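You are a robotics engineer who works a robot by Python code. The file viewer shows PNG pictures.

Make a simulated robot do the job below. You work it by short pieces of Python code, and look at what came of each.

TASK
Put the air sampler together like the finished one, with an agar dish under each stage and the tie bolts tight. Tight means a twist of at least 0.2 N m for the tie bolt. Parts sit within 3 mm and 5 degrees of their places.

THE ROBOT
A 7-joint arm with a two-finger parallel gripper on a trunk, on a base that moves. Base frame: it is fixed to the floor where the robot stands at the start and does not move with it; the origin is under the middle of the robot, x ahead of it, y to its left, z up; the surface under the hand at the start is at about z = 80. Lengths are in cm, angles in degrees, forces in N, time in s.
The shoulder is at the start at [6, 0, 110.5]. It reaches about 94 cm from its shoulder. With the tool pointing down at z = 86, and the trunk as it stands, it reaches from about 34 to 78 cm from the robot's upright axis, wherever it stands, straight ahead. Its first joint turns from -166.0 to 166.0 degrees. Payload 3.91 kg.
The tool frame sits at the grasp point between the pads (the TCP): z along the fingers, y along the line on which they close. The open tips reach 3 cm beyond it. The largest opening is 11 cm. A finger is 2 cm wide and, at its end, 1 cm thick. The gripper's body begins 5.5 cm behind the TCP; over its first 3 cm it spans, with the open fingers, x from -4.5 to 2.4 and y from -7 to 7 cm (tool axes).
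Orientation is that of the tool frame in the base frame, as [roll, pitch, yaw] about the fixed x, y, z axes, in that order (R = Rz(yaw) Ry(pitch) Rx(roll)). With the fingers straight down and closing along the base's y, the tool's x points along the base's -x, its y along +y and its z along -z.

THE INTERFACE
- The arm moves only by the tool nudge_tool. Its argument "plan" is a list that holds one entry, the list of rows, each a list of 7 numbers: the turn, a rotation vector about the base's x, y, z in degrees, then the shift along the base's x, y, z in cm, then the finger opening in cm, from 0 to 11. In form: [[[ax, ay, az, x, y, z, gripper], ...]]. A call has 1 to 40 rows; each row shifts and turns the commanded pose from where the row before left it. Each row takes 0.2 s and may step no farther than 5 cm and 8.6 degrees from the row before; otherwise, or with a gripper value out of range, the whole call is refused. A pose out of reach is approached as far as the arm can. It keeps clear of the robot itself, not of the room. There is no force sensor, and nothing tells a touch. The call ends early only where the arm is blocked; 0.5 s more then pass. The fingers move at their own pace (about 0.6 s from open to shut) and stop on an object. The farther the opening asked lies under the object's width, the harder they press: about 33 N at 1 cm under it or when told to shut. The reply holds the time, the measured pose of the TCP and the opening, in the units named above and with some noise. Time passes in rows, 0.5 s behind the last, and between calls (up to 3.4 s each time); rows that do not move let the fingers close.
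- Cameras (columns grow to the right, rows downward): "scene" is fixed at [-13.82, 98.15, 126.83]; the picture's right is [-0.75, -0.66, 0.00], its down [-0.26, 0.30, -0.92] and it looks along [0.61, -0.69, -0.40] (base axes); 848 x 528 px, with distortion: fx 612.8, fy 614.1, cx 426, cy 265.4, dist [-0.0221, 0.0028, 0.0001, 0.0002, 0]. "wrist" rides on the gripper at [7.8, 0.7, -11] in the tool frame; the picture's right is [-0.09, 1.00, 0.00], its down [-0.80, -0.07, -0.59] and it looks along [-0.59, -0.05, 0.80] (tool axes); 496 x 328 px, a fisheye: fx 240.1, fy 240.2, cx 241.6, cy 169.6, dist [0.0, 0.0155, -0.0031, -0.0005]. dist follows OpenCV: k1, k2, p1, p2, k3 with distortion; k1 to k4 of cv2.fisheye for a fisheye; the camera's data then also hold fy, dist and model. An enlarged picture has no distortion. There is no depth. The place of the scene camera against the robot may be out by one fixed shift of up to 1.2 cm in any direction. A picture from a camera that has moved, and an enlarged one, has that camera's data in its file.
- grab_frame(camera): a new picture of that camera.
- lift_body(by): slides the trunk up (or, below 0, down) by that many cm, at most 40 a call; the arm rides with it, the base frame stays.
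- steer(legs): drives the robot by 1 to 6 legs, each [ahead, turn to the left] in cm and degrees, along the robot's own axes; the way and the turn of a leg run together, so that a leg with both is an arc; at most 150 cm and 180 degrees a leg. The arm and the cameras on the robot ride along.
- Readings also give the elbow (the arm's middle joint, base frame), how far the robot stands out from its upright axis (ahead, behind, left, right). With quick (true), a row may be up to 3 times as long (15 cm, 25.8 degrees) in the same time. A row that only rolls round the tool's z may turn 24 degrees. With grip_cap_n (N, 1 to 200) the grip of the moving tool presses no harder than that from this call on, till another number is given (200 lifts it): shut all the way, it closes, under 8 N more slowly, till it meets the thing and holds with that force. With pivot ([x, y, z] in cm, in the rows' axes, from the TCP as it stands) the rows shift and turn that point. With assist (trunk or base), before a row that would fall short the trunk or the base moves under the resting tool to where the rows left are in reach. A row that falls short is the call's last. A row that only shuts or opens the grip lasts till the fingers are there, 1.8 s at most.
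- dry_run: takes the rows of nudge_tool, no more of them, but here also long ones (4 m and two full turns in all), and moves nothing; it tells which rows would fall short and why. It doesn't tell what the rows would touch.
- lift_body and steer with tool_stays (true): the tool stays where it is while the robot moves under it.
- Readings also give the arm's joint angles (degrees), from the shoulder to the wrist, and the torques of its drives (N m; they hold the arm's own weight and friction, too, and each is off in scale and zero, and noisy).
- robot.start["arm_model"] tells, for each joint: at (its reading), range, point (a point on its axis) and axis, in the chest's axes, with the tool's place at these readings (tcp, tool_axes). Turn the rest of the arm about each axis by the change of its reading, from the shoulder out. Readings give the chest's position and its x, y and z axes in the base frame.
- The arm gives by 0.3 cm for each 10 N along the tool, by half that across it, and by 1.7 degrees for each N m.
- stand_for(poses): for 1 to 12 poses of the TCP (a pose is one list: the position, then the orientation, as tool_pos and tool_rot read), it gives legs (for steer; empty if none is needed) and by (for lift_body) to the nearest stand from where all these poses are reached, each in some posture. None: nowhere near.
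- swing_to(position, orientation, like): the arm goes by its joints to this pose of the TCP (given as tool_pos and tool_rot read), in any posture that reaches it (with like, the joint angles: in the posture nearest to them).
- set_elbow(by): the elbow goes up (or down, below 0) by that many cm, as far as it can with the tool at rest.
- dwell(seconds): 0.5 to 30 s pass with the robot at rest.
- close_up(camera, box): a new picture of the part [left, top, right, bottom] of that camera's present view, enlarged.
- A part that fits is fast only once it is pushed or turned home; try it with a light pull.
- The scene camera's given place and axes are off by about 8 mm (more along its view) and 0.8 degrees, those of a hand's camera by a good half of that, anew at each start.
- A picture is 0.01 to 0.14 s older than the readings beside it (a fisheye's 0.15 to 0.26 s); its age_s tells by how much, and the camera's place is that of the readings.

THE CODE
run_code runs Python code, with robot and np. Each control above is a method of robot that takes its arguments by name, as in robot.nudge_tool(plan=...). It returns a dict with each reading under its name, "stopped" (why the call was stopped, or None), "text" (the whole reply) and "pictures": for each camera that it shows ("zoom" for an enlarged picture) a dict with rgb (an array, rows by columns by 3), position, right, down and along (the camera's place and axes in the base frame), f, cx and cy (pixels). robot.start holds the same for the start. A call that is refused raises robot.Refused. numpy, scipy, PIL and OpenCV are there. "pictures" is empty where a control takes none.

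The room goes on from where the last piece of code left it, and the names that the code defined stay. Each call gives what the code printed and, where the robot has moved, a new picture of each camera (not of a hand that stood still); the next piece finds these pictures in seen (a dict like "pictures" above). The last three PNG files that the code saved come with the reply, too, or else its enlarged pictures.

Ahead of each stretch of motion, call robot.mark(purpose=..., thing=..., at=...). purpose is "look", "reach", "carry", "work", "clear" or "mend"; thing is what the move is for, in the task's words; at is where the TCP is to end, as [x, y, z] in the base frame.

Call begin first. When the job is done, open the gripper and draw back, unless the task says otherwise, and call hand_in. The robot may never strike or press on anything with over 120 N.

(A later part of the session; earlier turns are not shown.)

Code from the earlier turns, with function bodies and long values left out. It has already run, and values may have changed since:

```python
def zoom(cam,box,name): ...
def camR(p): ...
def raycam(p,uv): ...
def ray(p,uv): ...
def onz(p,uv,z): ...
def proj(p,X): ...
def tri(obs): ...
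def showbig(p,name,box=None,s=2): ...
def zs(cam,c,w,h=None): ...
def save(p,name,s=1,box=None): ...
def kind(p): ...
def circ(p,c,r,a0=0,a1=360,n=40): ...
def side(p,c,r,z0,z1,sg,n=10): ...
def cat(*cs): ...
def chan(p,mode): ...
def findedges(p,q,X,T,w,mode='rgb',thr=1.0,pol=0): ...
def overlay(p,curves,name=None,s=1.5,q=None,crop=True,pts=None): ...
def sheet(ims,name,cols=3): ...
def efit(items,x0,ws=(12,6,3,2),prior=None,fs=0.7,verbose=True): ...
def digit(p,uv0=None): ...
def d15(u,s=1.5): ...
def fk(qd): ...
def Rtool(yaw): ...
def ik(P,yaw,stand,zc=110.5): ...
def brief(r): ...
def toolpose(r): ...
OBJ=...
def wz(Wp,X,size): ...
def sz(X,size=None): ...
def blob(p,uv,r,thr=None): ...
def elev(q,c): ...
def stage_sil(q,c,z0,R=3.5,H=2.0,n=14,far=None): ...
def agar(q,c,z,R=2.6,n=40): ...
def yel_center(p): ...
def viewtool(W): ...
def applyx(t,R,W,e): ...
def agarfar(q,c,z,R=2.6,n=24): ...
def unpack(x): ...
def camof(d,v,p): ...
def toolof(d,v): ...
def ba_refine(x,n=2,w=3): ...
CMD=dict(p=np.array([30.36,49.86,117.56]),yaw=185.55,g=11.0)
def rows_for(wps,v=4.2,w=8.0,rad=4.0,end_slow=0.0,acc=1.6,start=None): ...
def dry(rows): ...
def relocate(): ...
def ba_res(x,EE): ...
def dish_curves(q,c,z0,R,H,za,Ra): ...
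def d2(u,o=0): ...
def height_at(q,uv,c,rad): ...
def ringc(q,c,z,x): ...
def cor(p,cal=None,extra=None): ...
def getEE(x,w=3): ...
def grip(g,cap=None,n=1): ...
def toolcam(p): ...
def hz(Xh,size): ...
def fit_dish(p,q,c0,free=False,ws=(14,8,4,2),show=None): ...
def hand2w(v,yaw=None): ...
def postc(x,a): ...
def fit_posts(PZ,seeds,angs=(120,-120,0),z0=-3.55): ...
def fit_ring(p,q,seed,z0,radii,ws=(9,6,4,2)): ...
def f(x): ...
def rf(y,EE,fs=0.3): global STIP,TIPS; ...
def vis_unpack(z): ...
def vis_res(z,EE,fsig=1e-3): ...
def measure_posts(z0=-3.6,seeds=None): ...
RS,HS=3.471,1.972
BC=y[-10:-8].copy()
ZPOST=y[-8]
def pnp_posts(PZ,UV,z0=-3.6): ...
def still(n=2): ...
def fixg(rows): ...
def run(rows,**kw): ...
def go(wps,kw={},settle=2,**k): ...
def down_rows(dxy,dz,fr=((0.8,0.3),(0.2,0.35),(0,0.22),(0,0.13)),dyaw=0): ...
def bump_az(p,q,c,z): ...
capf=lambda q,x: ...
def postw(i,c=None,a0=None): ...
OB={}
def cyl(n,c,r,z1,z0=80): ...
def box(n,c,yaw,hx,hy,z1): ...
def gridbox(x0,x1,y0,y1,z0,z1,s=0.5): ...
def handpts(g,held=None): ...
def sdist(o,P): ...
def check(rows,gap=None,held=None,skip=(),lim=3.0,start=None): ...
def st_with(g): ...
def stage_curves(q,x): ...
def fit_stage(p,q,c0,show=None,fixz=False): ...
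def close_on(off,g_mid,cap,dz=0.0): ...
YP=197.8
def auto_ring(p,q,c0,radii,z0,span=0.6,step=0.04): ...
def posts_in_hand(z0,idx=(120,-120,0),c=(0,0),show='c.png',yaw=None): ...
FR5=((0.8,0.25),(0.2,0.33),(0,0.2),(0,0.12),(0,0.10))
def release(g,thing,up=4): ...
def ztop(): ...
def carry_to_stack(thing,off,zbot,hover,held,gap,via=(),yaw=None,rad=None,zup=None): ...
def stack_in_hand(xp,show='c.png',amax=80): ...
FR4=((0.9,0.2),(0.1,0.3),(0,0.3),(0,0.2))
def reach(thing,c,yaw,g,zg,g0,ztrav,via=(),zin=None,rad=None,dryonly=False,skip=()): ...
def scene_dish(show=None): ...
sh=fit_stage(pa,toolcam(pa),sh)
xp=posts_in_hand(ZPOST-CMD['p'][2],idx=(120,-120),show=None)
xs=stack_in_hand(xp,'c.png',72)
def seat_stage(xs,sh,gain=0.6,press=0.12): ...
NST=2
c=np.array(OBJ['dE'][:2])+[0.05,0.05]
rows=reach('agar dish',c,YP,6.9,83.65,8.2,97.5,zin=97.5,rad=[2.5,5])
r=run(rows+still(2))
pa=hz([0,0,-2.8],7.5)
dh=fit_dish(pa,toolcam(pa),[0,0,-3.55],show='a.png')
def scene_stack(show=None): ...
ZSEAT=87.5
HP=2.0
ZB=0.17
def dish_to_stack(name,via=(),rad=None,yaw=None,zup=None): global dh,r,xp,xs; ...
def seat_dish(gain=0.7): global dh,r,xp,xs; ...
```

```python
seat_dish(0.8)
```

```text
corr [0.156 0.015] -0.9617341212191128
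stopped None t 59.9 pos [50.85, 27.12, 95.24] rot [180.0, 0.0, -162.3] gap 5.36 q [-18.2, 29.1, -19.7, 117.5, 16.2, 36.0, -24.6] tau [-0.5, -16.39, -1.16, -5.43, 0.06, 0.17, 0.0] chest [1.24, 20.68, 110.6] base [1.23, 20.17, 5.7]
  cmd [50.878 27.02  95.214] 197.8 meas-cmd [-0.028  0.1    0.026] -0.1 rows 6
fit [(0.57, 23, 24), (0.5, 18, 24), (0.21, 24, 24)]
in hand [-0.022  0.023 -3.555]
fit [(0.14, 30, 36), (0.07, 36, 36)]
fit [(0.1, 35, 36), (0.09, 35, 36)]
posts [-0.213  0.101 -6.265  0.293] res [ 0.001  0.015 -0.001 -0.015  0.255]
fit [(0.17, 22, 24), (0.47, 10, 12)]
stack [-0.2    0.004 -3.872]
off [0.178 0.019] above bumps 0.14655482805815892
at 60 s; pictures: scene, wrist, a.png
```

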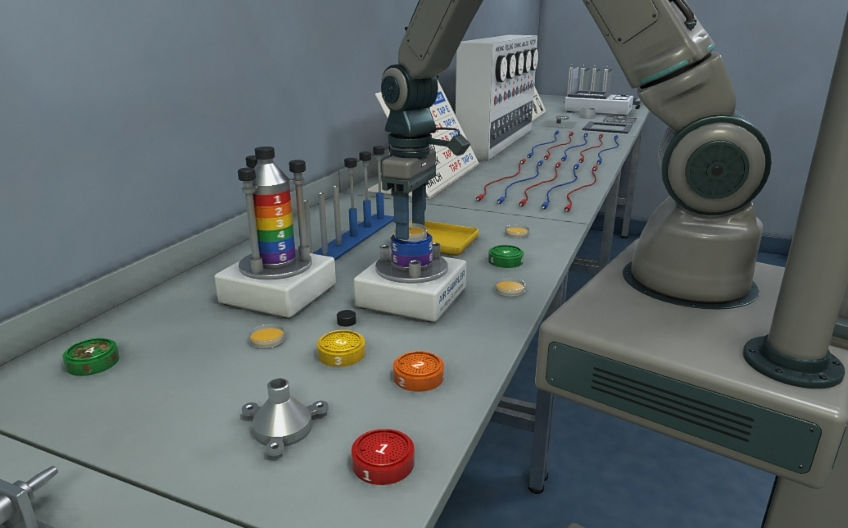

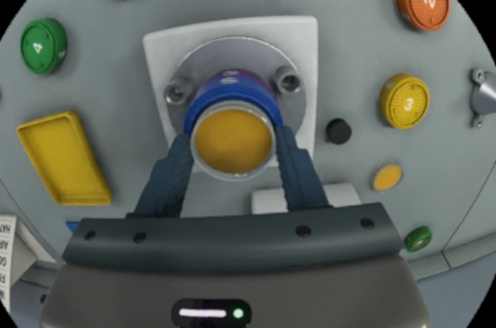

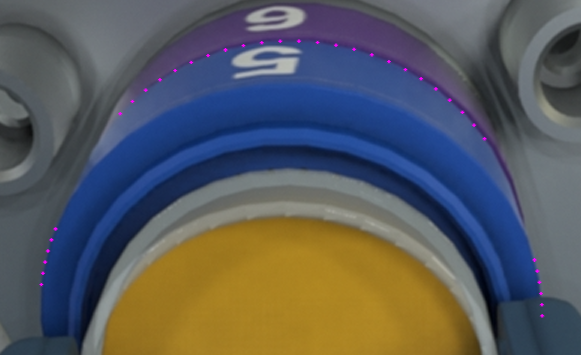

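```python
robot.mark(purpose='carry',thing='agar dish',at=[50.72,26.97,95.2])
w=hand2w([-0.17,-0.01])
r=run([[0,0,0,w[0],w[1],0,None]]+still(2))
pa=hz([0,0,-2.8],7.5);dh=fit_dish(pa,toolcam(pa),dh);print('in hand',dh)
xp=posts_in_hand(ZPOST-CMD['p'][2],idx=(120,-120),show=None);xs=stack_in_hand(xp,'a.png');print('off',dh[:2]-xs[:2],'above bumps',dh[2]-xs[2]-ZB)
save(sz([BC[0],BC[1],ztop()+0.5]),'b.png',1.5)
```

```text
stopped None t 61.0 pos [50.67, 26.93, 95.17] rot [-179.9, -0.1, -162.2] gap 5.38 q [-18.1, 29.0, -19.7, 117.9, 16.1, 35.8, -24.7] tau [-0.01, -16.19, -1.75, -6.01, 0.05, 0.11, -0.03] chest [1.25, 20.69, 110.6] base [1.23, 20.17, 5.7]
  cmd [50.72  26.958 95.214] 197.8 meas-cmd [-0.05  -0.028 -0.044] 0.0 rows 3
fit [(0.16, 24, 24), (0.58, 19, 24), (0.53, 21, 24)]
in hand [ 0.006  0.019 -3.616]
fit [(0.12, 31, 36), (0.08, 36, 36)]
fit [(0.11, 35, 36), (0.1, 35, 36)]
posts [ 0.032  0.099 -6.168  0.266] res [ 0.001  0.013 -0.001 -0.014  0.227]
fit [(0.15, 21, 24), (0.32, 9, 12)]
stack [ 0.055  0.017 -3.775]
off [-0.049  0.002] above bumps -0.011683965445149797
at 61 s; pictures: scene, wrist, a.png, b.png
```

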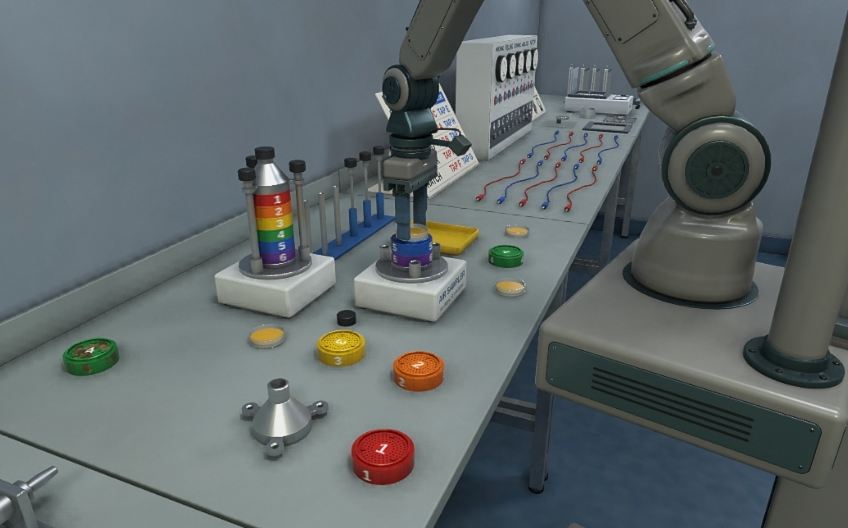

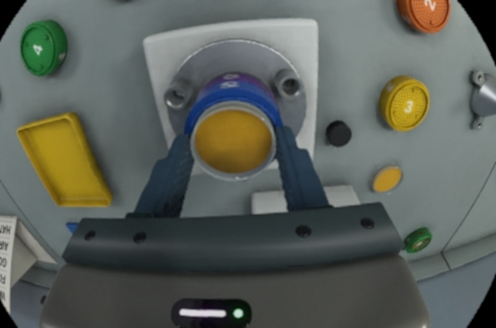

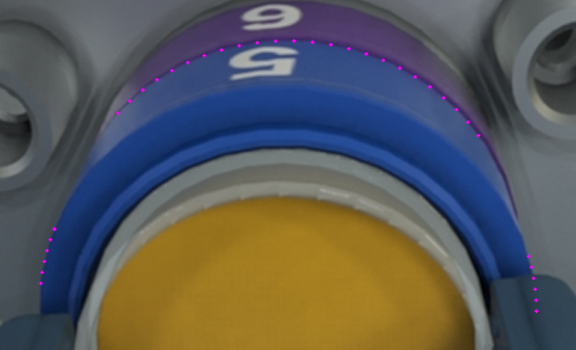

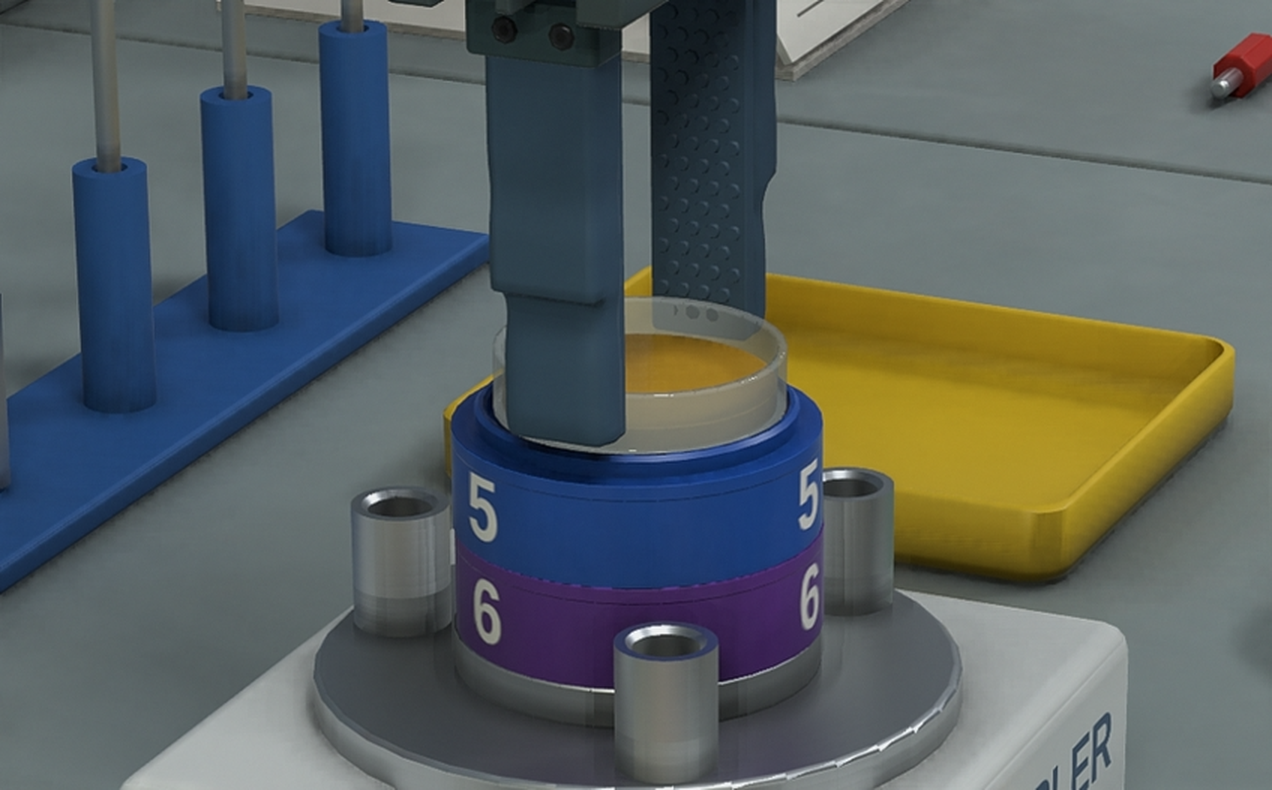

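```python
IDEAL=[]
def note_ideal(xs): IDEAL.append(CMD['p'][:2]+hand2w(xs[:2]));print('ideal',IDEAL[-1])
note_ideal(xs)
cyl('topdish',BC,2.75,ztop()+1.5)
c=np.array(OBJ['s4'][:2])+[0.05,0.0]
rows=reach('stage 4',c,190,8.8,83.65,6.6,99.3,via=[(48.5,10,97,192,8.8)],zin=92)
r=release(6.6,'agar dish')
robot.mark(purpose='reach',thing='stage 4',at=[c[0],c[1],83.6])
r=run(rows+still(2))
pa=hz([0,0,-2.5],9);sh=fit_stage(pa,toolcam(pa),[0,0,-3.55],'a.png');print(sh)
scene_dish('b.png')
```

```text
ideal [50.767 26.991]
clearance {'topdish': (0.53, 0), 'stack': (0.65, 0), 's4': (0.89, 10)}
stopped None t 61.6 pos [50.68, 26.94, 95.16] rot [-179.9, -0.1, -162.2] gap 6.59 q [-18.1, 29.0, -19.7, 117.9, 16.1, 35.8, -24.7] tau [-0.06, -16.96, -1.59, -5.46, 0.03, 0.03, -0.05] chest [1.25, 20.69, 110.6] base [1.23, 20.17, 5.7]
  cmd [50.72  26.958 95.214] 197.8 meas-cmd [-0.04  -0.018 -0.054] 0.0 rows 1
stopped None t 64.7 pos [47.91, 1.78, 83.51] rot [180.0, 0.0, -169.9] gap 8.8 q [18.6, 45.0, -15.4, 115.0, 28.1, 23.6, -60.1] tau [0.0, -20.34, -1.63, -3.94, 0.0, 0.07, 0.02] chest [1.25, 20.77, 110.66] base [1.23, 20.17, 5.7]
  cmd [48.025  1.861 83.65 ] 190.0 meas-cmd [-0.115 -0.081 -0.14 ] 0.1 rows 15
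fit [(0.22, 48, 48)]
[ 0.096  0.03  -3.548]
fit [(0.33, 24, 24), (0.38, 21, 24), (0.59, 9, 10)]
scene dish: offset [-0.049 -0.033] above bumps -0.03 tilt [-0.046  0.339]
at 65 s; pictures: scene, wrist, a.png, b.png
```

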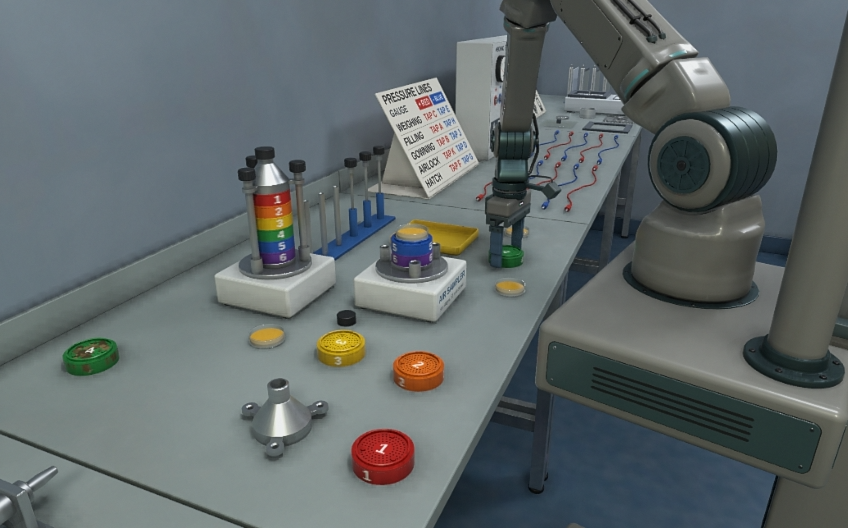

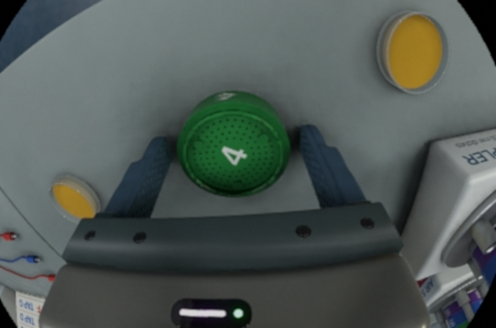

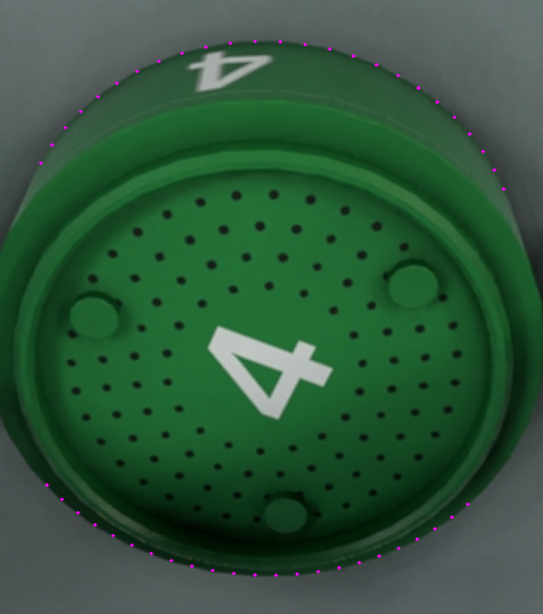

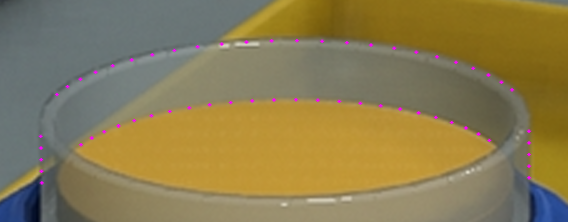

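```python
BCMD=np.array([50.71,26.99])
def stage_to_stack(name,thing,via=(),rad=None,zup=None):
    global sh,xp,xs,r
    r=grip(0,20);OB.pop(name,None)
    pa=hz([0,0,-2.5],9);sh=fit_stage(pa,toolcam(pa),sh);print('in hand',sh)
    assert 6.7<r['finger_gap']<7.1
    rows=carry_to_stack(thing,sh,ztop(),2.0,[(3.5,-3.6,-1.2)],7,via=via,rad=rad,zup=zup)
    r=run(rows+still(2))
    pa=hz([0,0,-2.5],9);sh=fit_stage(pa,toolcam(pa),sh);print('in hand',sh)
    xp=posts_in_hand(ZPOST-CMD['p'][2],idx=(120,-120),show=None);xs=stack_in_hand(xp,'c.png',70);print('off',sh[:2]-xs[:2],'above',sh[2]-xs[2]);note_ideal(xs)
p0=CMD['p']
stage_to_stack('s4','stage 4',via=[(p0[0],p0[1]+1,93,190,0),(49.5,14,99,195,0)],rad=[5,5,1.8])
```

```text
stopped None t 65.9 pos [47.93, 1.77, 83.49] rot [180.0, 0.0, -170.0] gap 6.87 q [18.6, 45.0, -15.4, 114.9, 28.1, 23.6, -60.1] tau [-0.22, -19.49, -1.71, -4.23, 0.01, 0.06, 0.02] chest [1.26, 20.77, 110.66] base [1.23, 20.17, 5.7]
  cmd [48.025  1.861 83.65 ] 190.0 meas-cmd [-0.095 -0.091 -0.16 ] 0.0 rows 1
fit [(0.21, 47, 48)]
in hand [ 0.062  0.01  -3.575]
clearance {'topdish': (0.88, 11), 'stack': (1.63, 11)}
stopped None t 68.8 pos [50.5, 27.03, 96.86] rot [-180.0, -0.2, -162.3] gap 6.87 q [-19.8, 27.1, -21.7, 117.7, 15.7, 38.2, -24.3] tau [0.05, -17.43, -1.72, -6.3, -0.02, 0.08, -0.06] chest [1.27, 20.78, 110.68] base [1.23, 20.17, 5.7]
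  cmd [50.654 26.962 97.075] 197.8 meas-cmd [-0.154  0.068 -0.215] -0.1 rows 14
fit [(0.28, 48, 48)]
in hand [ 0.045  0.011 -3.563]
fit [(0.12, 30, 36), (0.09, 36, 36)]
fit [(0.16, 35, 36), (0.12, 34, 36)]
posts [ 0.278 -0.018 -7.923  0.314] res [ 0.002  0.018 -0.002 -0.018  0.275]
fit [(0.24, 21, 24), (1.88, 3, 12)]
stack [ 0.295 -0.098 -5.527]
off [-0.25   0.109] above 1.9639466666262813
ideal [50.965 26.959]
at 69 s; pictures: scene, wrist, c.png
```

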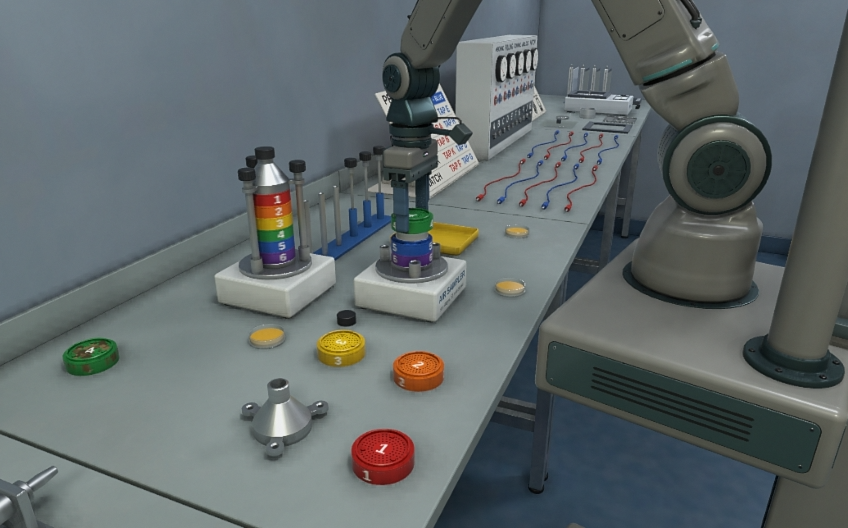

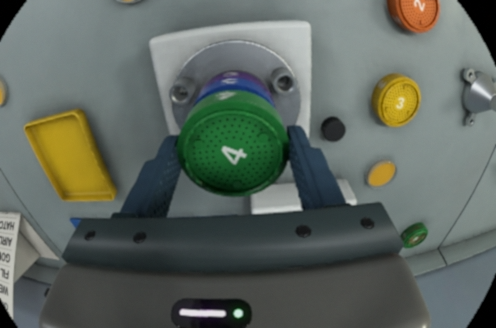

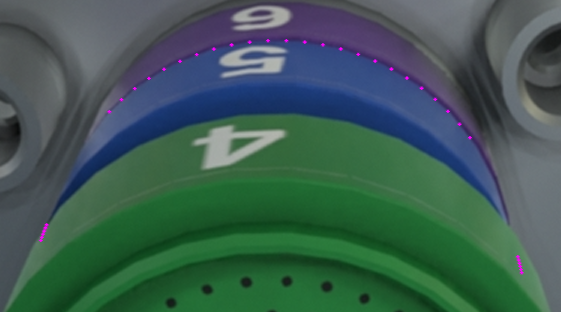

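```python
def measure_stage():
    global sh,xp,xs
    pa=hz([0,0,-2.5],9);sh=fit_stage(pa,toolcam(pa),sh);print('in hand',sh)
    xp=posts_in_hand(ZPOST-CMD['p'][2],idx=(120,-120),show=None);xs=stack_in_hand(xp,'c.png',70);print('off',sh[:2]-xs[:2],'above',sh[2]-xs[2]);note_ideal(xs)
dxy=hand2w(xs[:2]-sh[:2])*0.45
r=run(down_rows(dxy,-(sh[2]-xs[2]-0.6),((0.7,0.3),(0.3,0.45),(0,0.25)))+still(2));measure_stage()
```

```text
stopped None t 69.9 pos [50.63, 26.97, 95.42] rot [-180.0, -0.2, -162.3] gap 6.87 q [-18.9, 28.8, -20.8, 117.8, 16.6, 36.5, -25.2] tau [-0.19, -17.73, -1.75, -6.27, -0.02, 0.14, -0.01] chest [1.26, 20.78, 110.68] base [1.23, 20.17, 5.7]
  cmd [50.776 26.949 95.711] 197.8 meas-cmd [-0.146  0.021 -0.291] -0.1 rows 5
fit [(0.25, 48, 48)]
in hand [ 0.043  0.015 -3.56 ]
fit [(0.18, 31, 36), (0.09, 36, 36)]
fit [(0.14, 35, 36), (0.08, 35, 36)]
posts [ 0.036  0.091 -6.558  0.297] res [ 0.001  0.015 -0.001 -0.016  0.258]
fit [(0.23, 21, 24), (0.33, 12, 12)]
stack [ 0.05   0.005 -4.16 ]
off [-0.007  0.009] above 0.6003694733917739
ideal [50.822 26.97 ]
at 70 s; pictures: scene, wrist, c.png
```

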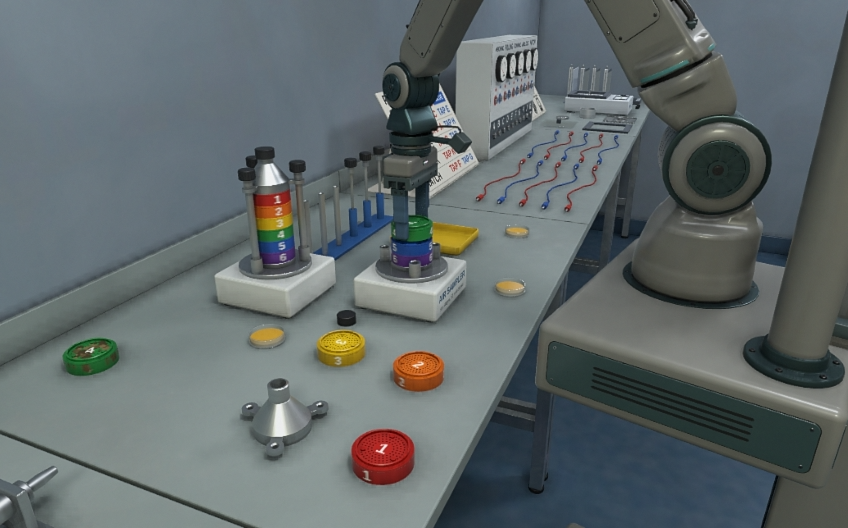

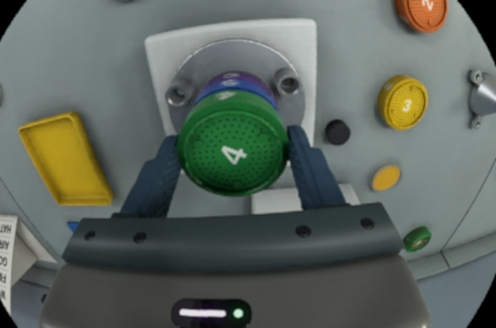

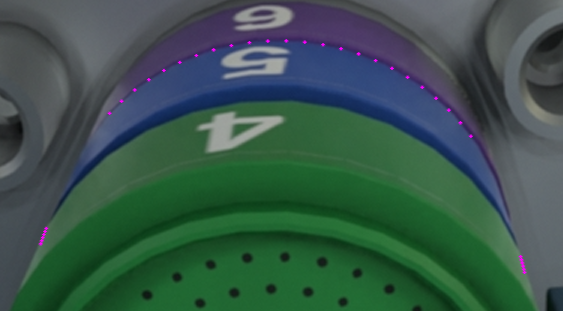

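```python
def press_stage(dxy=(0,0),press=0.15):
    global r,sh
    dz=xs[2]-sh[2]
    r=run(down_rows(dxy,dz-press,((1,0.4),(0,0.35),(0,0.25)))+still(2))
    pa=hz([0,0,-2.5],9);sh=fit_stage(pa,toolcam(pa),sh);print('in hand',sh)
    xp=posts_in_hand(ZPOST-CMD['p'][2]-0.1,idx=(120,-120),show=None);print('gap to seat',sh[2]-(xp[2]+ztop()-ZPOST),'off posts',sh[:2]-xp[:2])
    save(sz([BC[0],BC[1],ztop()+0.5]),'b.png',1.5)
press_stage((-0.03,0))
```

```text
stopped None t 71.0 pos [50.7, 26.98, 94.9] rot [-180.0, -0.1, -162.3] gap 6.87 q [-18.4, 29.4, -20.3, 118.0, 17.1, 35.5, -25.7] tau [0.09, -15.94, -1.31, -4.46, 0.05, 0.25, -0.04] chest [1.25, 20.78, 110.69] base [1.23, 20.17, 5.7]
  cmd [50.746 26.949 94.96 ] 197.8 meas-cmd [-0.046  0.031 -0.06 ] -0.1 rows 5
fit [(0.28, 48, 48)]
in hand [ 0.064  0.014 -3.573]
fit [(0.12, 32, 36), (0.09, 36, 36)]
fit [(0.1, 35, 36), (0.08, 34, 36)]
posts [ 0.049  0.137 -5.927  0.307] res [ 0.001  0.016 -0.002 -0.016  0.268]
gap to seat -0.04109739434320625 off posts [ 0.015 -0.123]
at 71 s; pictures: scene, wrist, b.png
```

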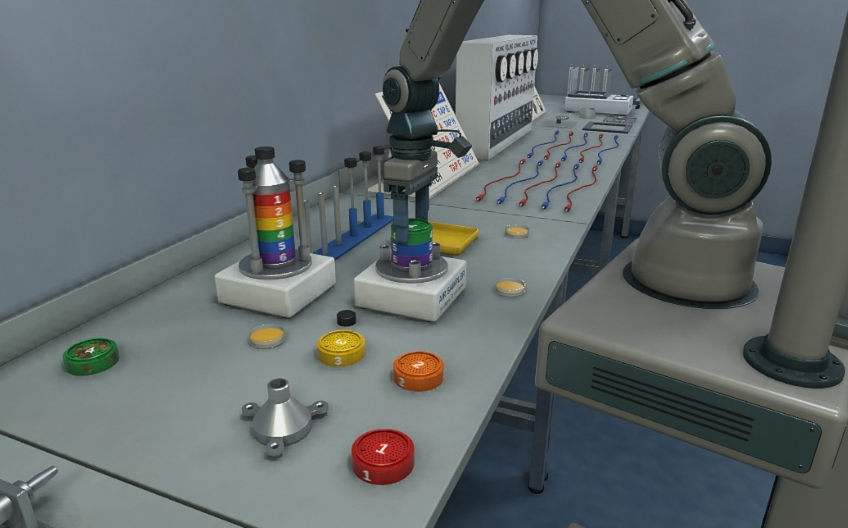

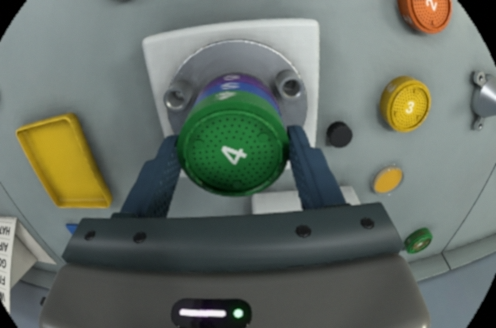

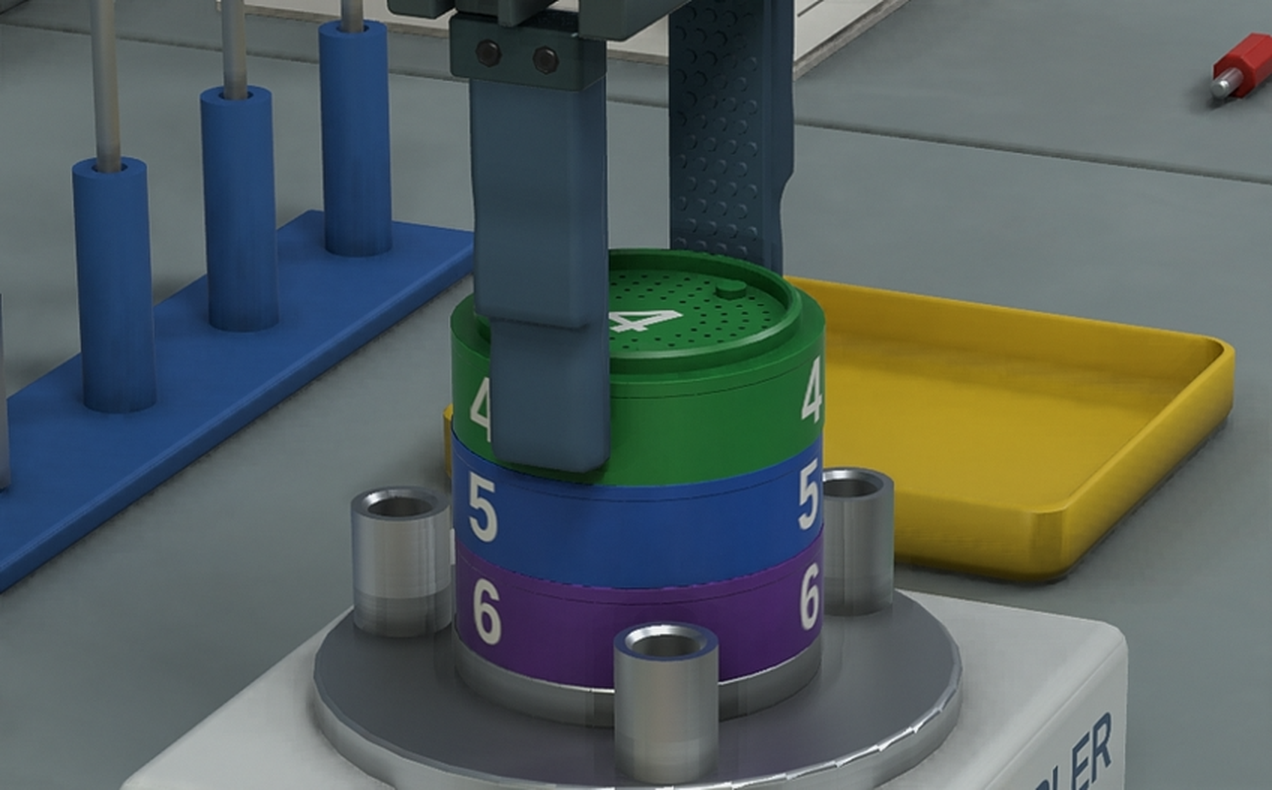

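```python
NST=3;cyl('stack',BC,3.5,ztop()+0.4);OB.pop('topdish',None)
c=np.array(OBJ['dF'][:2])+[-0.03,0.15]
for yw in (197.8,185,210):
    rows=reach('agar dish',c,yw,6.9,83.65,8.2,99.5,via=[(52,43,98,(yw+YP)/2,7.4)],zin=93)
```

```text
clearance {'dF': (0.55, 13), 'stack': (0.56, 0), 'finbox': (1.34, 13), 'finb0': (2.4, 10)}
clearance {'dF': (0.55, 13), 'stack': (0.56, 0), 'finbox': (1.27, 11)}
clearance {'stack': (0.56, 0), 'dF': (0.56, 13), 'finbox': (1.24, 13), 'finb0': (2.18, 9)}
at 71 s; pictures: none, as the robot has not moved
```

```python
rows=reach('agar dish',c,YP,6.9,83.65,8.2,99.5,via=[(52,43,98,YP,7.4)],zin=93)
r=release(8.2,'stage 4')
robot.mark(purpose='reach',thing='agar dish',at=[c[0],c[1],83.6])
r=run(rows+still(2))
pa=hz([0,0,-2.8],7.5);dh=fit_dish(pa,toolcam(pa),[0,0,-3.55],show='a.png');print(dh)
scene_stack('b.png')
```

```text
clearance {'dF': (0.55, 13), 'stack': (0.56, 0), 'finbox': (1.34, 13), 'finb0': (2.4, 10)}
stopped None t 71.6 pos [50.62, 26.89, 94.77] rot [179.9, -0.2, -162.2] gap 8.19 q [-18.4, 29.6, -20.2, 118.0, 17.2, 35.4, -25.7] tau [-0.11, -16.28, -1.69, -5.62, -0.05, 0.04, -0.02] chest [1.26, 20.78, 110.67] base [1.23, 20.17, 5.7]
  cmd [50.746 26.949 94.96 ] 197.8 meas-cmd [-0.126 -0.059 -0.19 ] 0.0 rows 1
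stopped None t 74.9 pos [57.76, 52.25, 83.55] rot [180.0, 0.2, -162.5] gap 6.9 q [-35.8, 57.5, -15.5, 83.4, 19.7, 41.7, 0.4] tau [-0.18, -24.77, -2.16, -6.0, 0.08, -0.04, -0.01] chest [1.19, 20.76, 110.4] base [1.23, 20.17, 5.7]
  cmd [57.822 52.249 83.65 ] 197.8 meas-cmd [-0.062  0.001 -0.1  ] -0.3 rows 16
fit [(0.45, 24, 24), (0.32, 18, 24), (0.53, 21, 24)]
[ 0.089  0.015 -3.654]
scene stack (sideways, height error) [(-0.02, 0.01), (0.0, 0.02), (-0.03, 0.03)]
at 75 s; pictures: scene, wrist, a.png, b.png
```

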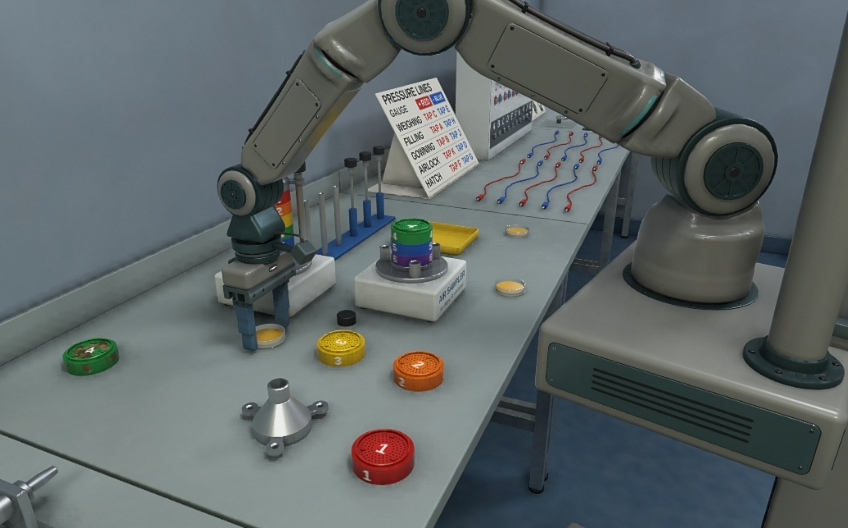

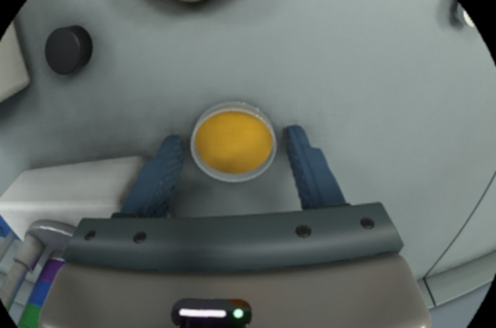

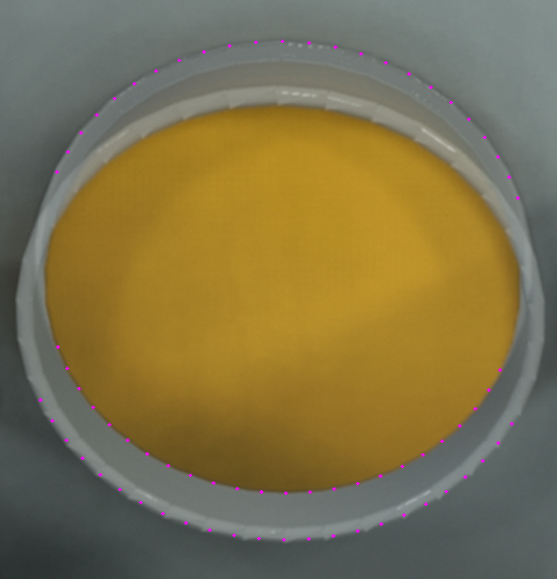

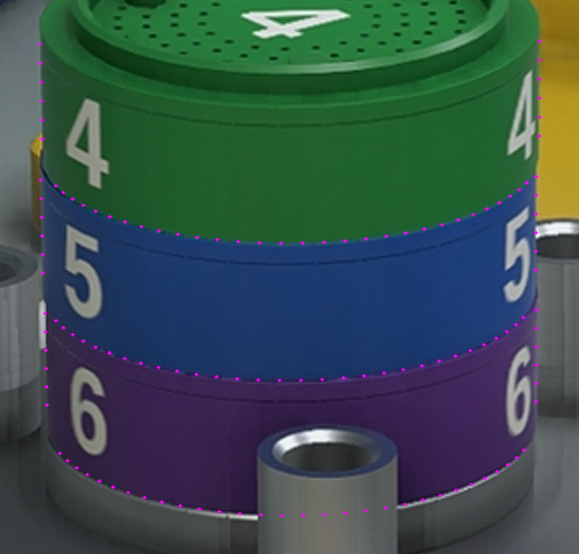

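```python
BCMD=np.array([50.76,26.97]);p0=CMD['p'].copy()
dish_to_stack('dF',via=[(p0[0]-0.6,p0[1]+0.3,92.5,YP,0),(52,43,99.5,YP,0)],rad=[4,5,1.8]);note_ideal(xs)
```

```text
stopped None t 76.6 pos [57.74, 52.29, 83.6] rot [-179.9, 0.1, -162.5] gap 5.43 q [-35.9, 57.5, -15.6, 83.3, 19.7, 41.8, 0.5] tau [-0.19, -25.25, -2.32, -6.72, -0.02, 0.13, 0.0] chest [1.19, 20.76, 110.4] base [1.23, 20.17, 5.7]
  cmd [57.822 52.249 83.65 ] 197.8 meas-cmd [-0.082  0.041 -0.05 ] -0.3 rows 1
fit [(0.52, 24, 24), (0.37, 18, 24), (0.78, 15, 24)]
in hand [ 0.117  0.012 -3.625]
clearance {'stack': (0.7, 12), 'finbox': (2.05, 0), 'finb0': (2.42, 0)}
stopped None t 79.8 pos [50.47, 26.93, 98.29] rot [-179.9, 0.1, -162.5] gap 5.43 q [-19.9, 25.3, -21.8, 117.4, 14.3, 39.6, -23.0] tau [0.46, -15.4, -1.41, -6.24, 0.13, 0.0, -0.08] chest [1.27, 20.67, 110.5] base [1.23, 20.17, 5.7]
  cmd [50.653 26.923 98.195] 197.8 meas-cmd [-0.183  0.007  0.095] -0.3 rows 15
fit [(0.3, 24, 24), (0.21, 21, 24), (0.5, 20, 24)]
in hand [ 0.086  0.016 -3.596]
fit [(0.12, 32, 36), (0.05, 36, 36)]
fit [(0.13, 35, 36), (0.08, 35, 36)]
posts [ 0.144  0.099 -9.164  0.462] res [ 0.003  0.028 -0.003 -0.029  0.423]
fit [(0.14, 24, 24), (0.88, 8, 12)]
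stack [ 0.159 -0.035 -4.772]
off [-0.073  0.051] above bumps 1.005376439883833
ideal [50.815 26.938]
at 80 s; pictures: scene, wrist, c.png
```

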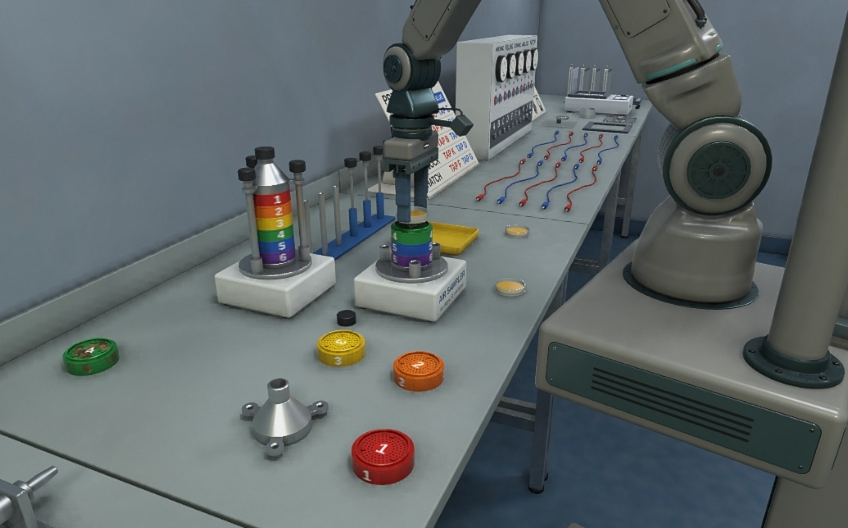

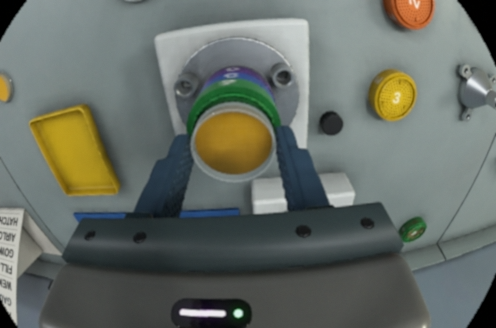

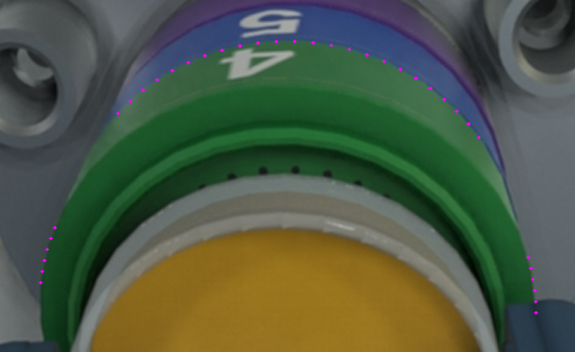

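```python
seat_dish(0.25);note_ideal(xs)
```

```text
corr [ 0.021 -0.006] -1.005376439883833
stopped None t 81.1 pos [50.55, 26.99, 97.2] rot [-179.9, 0.1, -162.5] gap 5.43 q [-19.4, 26.6, -21.2, 117.7, 15.1, 38.1, -23.6] tau [0.21, -16.46, -1.79, -5.97, 0.02, 0.06, -0.03] chest [1.27, 20.67, 110.5] base [1.23, 20.17, 5.7]
  cmd [50.674 26.917 97.16 ] 197.8 meas-cmd [-0.124  0.073  0.04 ] -0.3 rows 6
fit [(0.33, 24, 24), (0.29, 20, 24), (0.57, 20, 24)]
in hand [ 0.088  0.014 -3.598]
fit [(0.12, 33, 36), (0.07, 36, 36)]
fit [(0.12, 35, 36), (0.08, 36, 36)]
posts [ 0.102  0.091 -8.132  0.493] res [ 0.003  0.029 -0.003 -0.03   0.454]
fit [(0.18, 24, 24), (0.61, 7, 12)]
stack [ 0.119 -0.039 -3.739]
off [-0.031  0.053] above bumps -0.029106223106575152
ideal [50.799 26.916]
at 81 s; pictures: scene, wrist, a.png
```

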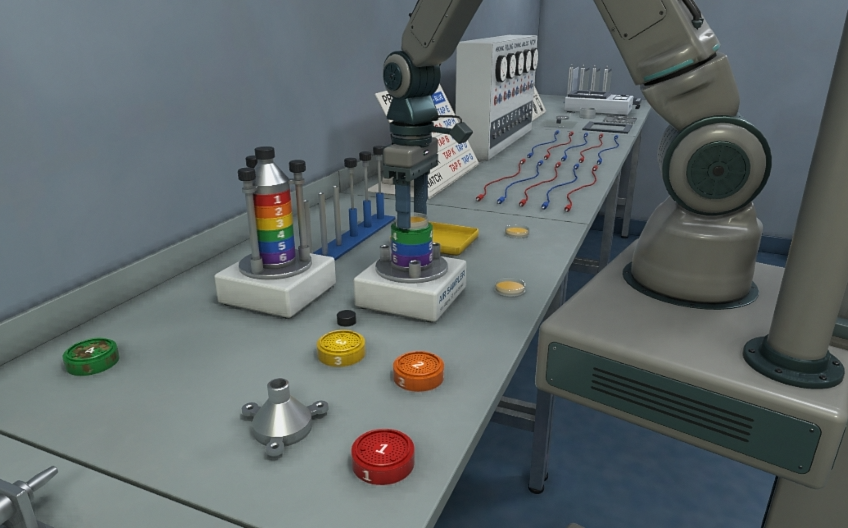

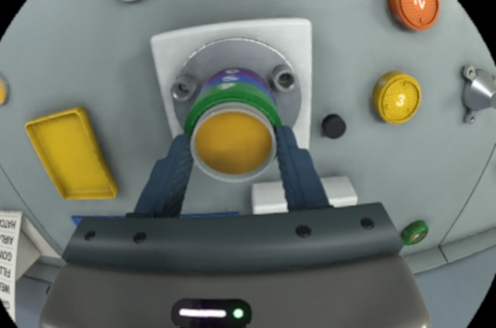

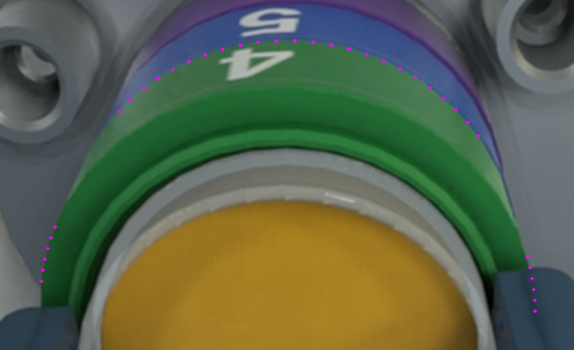

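```python
cyl('topdish',BC,2.75,ztop()+1.5)
c=np.array(OBJ['s3'][:2])+[-0.03,0.12]
rows=reach('stage 3',c,251,8.8,83.65,6.6,101.3,via=[(48.3,39,101,222,8.8)],zin=93)
r=release(6.6,'agar dish')
robot.mark(purpose='reach',thing='stage 3',at=[c[0],c[1],83.6])
r=run(rows+still(2))
pa=hz([0,0,-2.5],9);sh=fit_stage(pa,toolcam(pa),[0,0,-3.55],'a.png');print(sh)
save(sz([BC[0],BC[1],ztop()]),'b.png',1.2)
```

```text
clearance {'topdish': (0.5, 0), 'stack': (0.55, 0), 's3': (0.83, 10)}
stopped None t 81.7 pos [50.56, 27.0, 97.19] rot [-179.9, 0.1, -162.5] gap 6.6 q [-19.4, 26.6, -21.2, 117.7, 15.1, 38.1, -23.6] tau [0.01, -15.98, -1.38, -5.93, 0.04, 0.11, -0.04] chest [1.27, 20.67, 110.5] base [1.23, 20.17, 5.7]
  cmd [50.674 26.917 97.16 ] 197.8 meas-cmd [-0.114  0.083  0.03 ] -0.3 rows 1
stopped None t 84.8 pos [46.18, 47.45, 83.45] rot [-179.7, 0.0, -109.1] gap 8.79 q [-32.0, 45.1, -4.5, 111.7, 7.6, 23.3, -43.3] tau [-0.33, -21.15, -0.72, -4.24, 0.04, 0.06, 0.0] chest [1.26, 20.68, 110.47] base [1.23, 20.17, 5.7]
  cmd [46.184 47.574 83.65 ] 251.0 meas-cmd [-0.004 -0.124 -0.2  ] -0.1 rows 15
fit [(0.16, 48, 48)]
[ 0.077  0.1   -3.511]
at 85 s; pictures: scene, wrist, a.png, b.png
```

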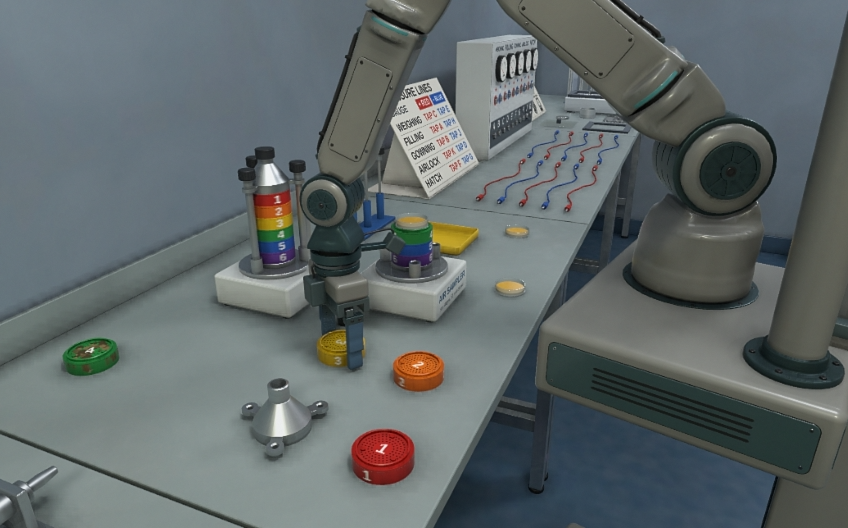

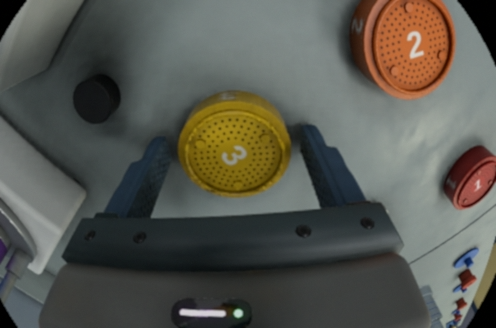

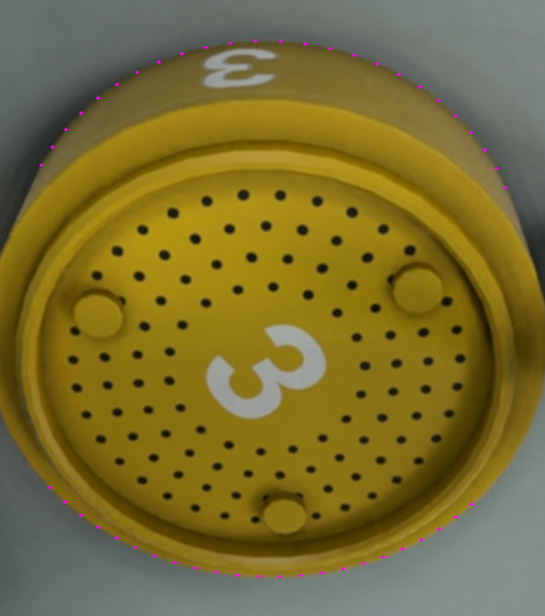

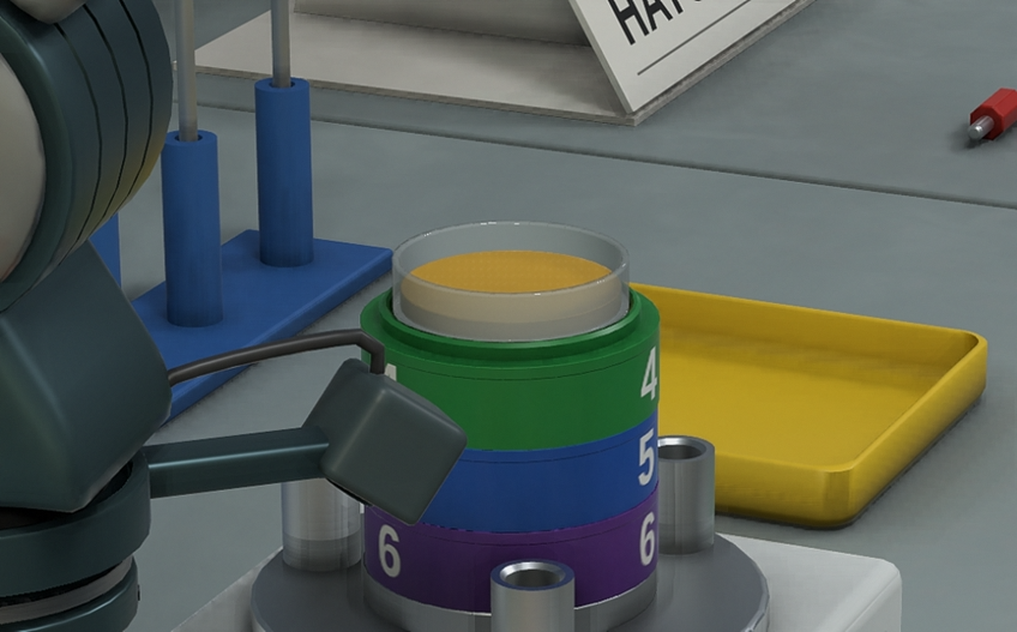

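```python
scene_dish()
BCMD=np.array([50.79,26.97]);p0=CMD['p'].copy()
stage_to_stack('s3','stage 3',via=[(p0[0],p0[1],93,245,0),(48.3,40,101,218,0)],rad=[5,5,1.8])
```

```text
fit [(0.14, 24, 24), (0.22, 18, 24), (0.53, 7, 10)]
scene dish: offset [-0.041 -0.031] above bumps -0.08 tilt [-0.377 -0.328]
stopped None t 86.0 pos [46.08, 47.41, 83.52] rot [-179.7, 0.0, -109.1] gap 6.9 q [-32.0, 45.0, -4.5, 111.8, 7.6, 23.3, -43.3] tau [-0.41, -19.72, -0.45, -4.47, 0.05, 0.07, -0.01] chest [1.28, 20.68, 110.47] base [1.23, 20.17, 5.7]
  cmd [46.184 47.574 83.65 ] 251.0 meas-cmd [-0.104 -0.164 -0.13 ] -0.1 rows 1
fit [(0.13, 48, 48)]
in hand [ 0.081  0.013 -3.55 ]
clearance {'topdish': (0.83, 11), 'stack': (1.55, 11)}
stopped None t 89.1 pos [50.88, 26.92, 99.09] rot [-179.9, 0.0, -162.2] gap 6.9 q [-20.6, 25.0, -22.8, 116.8, 14.4, 40.9, -23.4] tau [0.42, -16.17, -1.31, -6.78, 0.12, -0.01, -0.06] chest [1.28, 20.67, 110.52] base [1.23, 20.17, 5.7]
  cmd [50.717 26.933 99.05 ] 197.8 meas-cmd [ 0.163 -0.013  0.04 ] 0.0 rows 14
fit [(0.18, 48, 48)]
in hand [ 0.05   0.023 -3.536]
fit [(0.09, 31, 36), (0.08, 36, 36)]
fit [(0.11, 33, 36), (0.1, 36, 36)]
posts [-0.023  0.209 -9.924  0.332] res [ 0.002  0.02  -0.002 -0.02   0.293]
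fit [(0.13, 24, 24), (0.69, 12, 12)]
stack [-0.005  0.08  -5.532]
off [ 0.055 -0.057] above 1.9956388335750086
ideal [50.687 27.007]
at 89 s; pictures: scene, wrist, c.png
```

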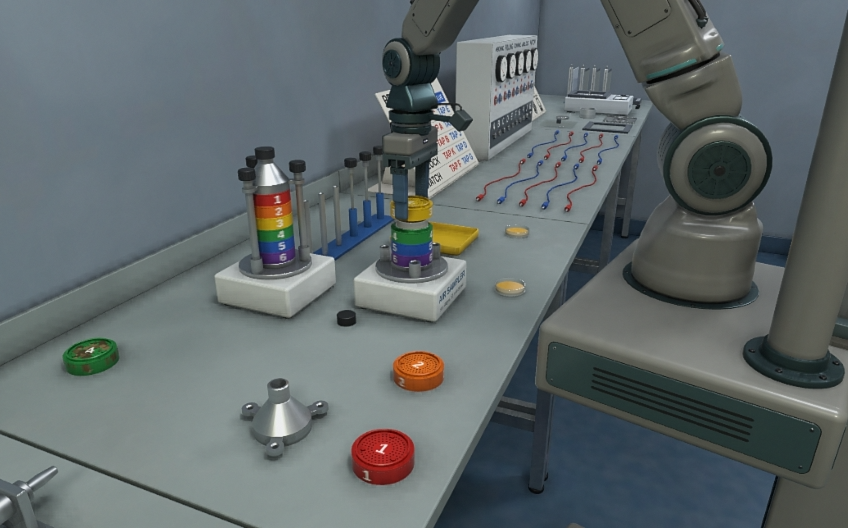

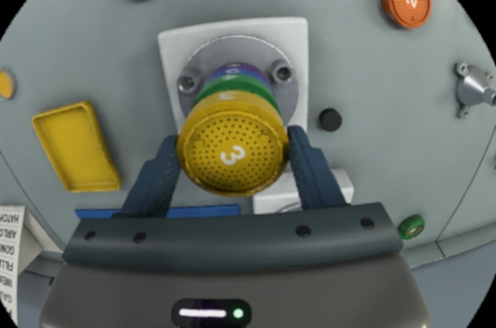

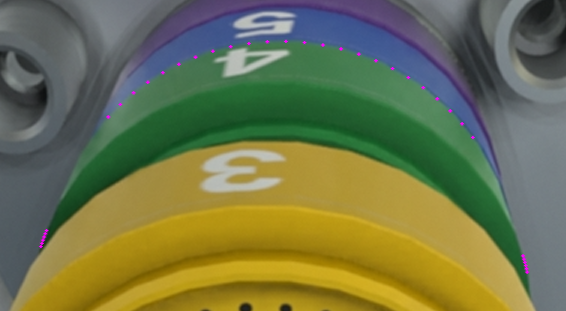

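```python
def seat_stage2(bias=(0,0),gain=0.55,press=0.15):
    global r,sh,xp
    dxy=hand2w(xs[:2]+np.array(bias)-sh[:2])*gain;dz=xs[2]-sh[2];print('corr',dxy,dz)
    r=run(down_rows(dxy,dz-press,FR5)+still(2))
    pa=hz([0,0,-2.5],9);sh=fit_stage(pa,toolcam(pa),sh);print('in hand',sh)
    xp=posts_in_hand(ZPOST-CMD['p'][2]-0.1,idx=(120,-120),show=None);print('gap to seat',sh[2]-(xp[2]+ztop()-ZPOST),'off posts',sh[:2]-xp[:2])
    save(sz([BC[0],BC[1],ztop()+0.5]),'b.png',1.3)
seat_stage2((0,0.07),0.7)
```

```text
corr [-0.064  0.073] -1.9956388335750086
stopped None t 90.6 pos [50.68, 26.83, 96.87] rot [-179.8, 0.1, -162.2] gap 6.9 q [-21.2, 27.3, -23.4, 117.7, 16.9, 38.0, -25.4] tau [0.25, -14.73, -1.62, -5.66, 0.06, 0.09, -0.01] chest [1.24, 20.67, 110.52] base [1.23, 20.17, 5.7]
  cmd [50.652 27.006 96.905] 197.8 meas-cmd [ 0.028 -0.176 -0.035] 0.0 rows 7
fit [(0.14, 47, 48)]
in hand [ 0.067  0.021 -3.557]
fit [(0.13, 34, 36), (0.09, 36, 36)]
fit [(0.09, 34, 36), (0.07, 34, 36)]
posts [ 0.034  0.101 -7.897  0.254] res [ 0.001  0.014 -0.001 -0.014  0.215]
gap to seat -0.0551110434040849 off posts [ 0.033 -0.08 ]
at 91 s; pictures: scene, wrist, b.png
```

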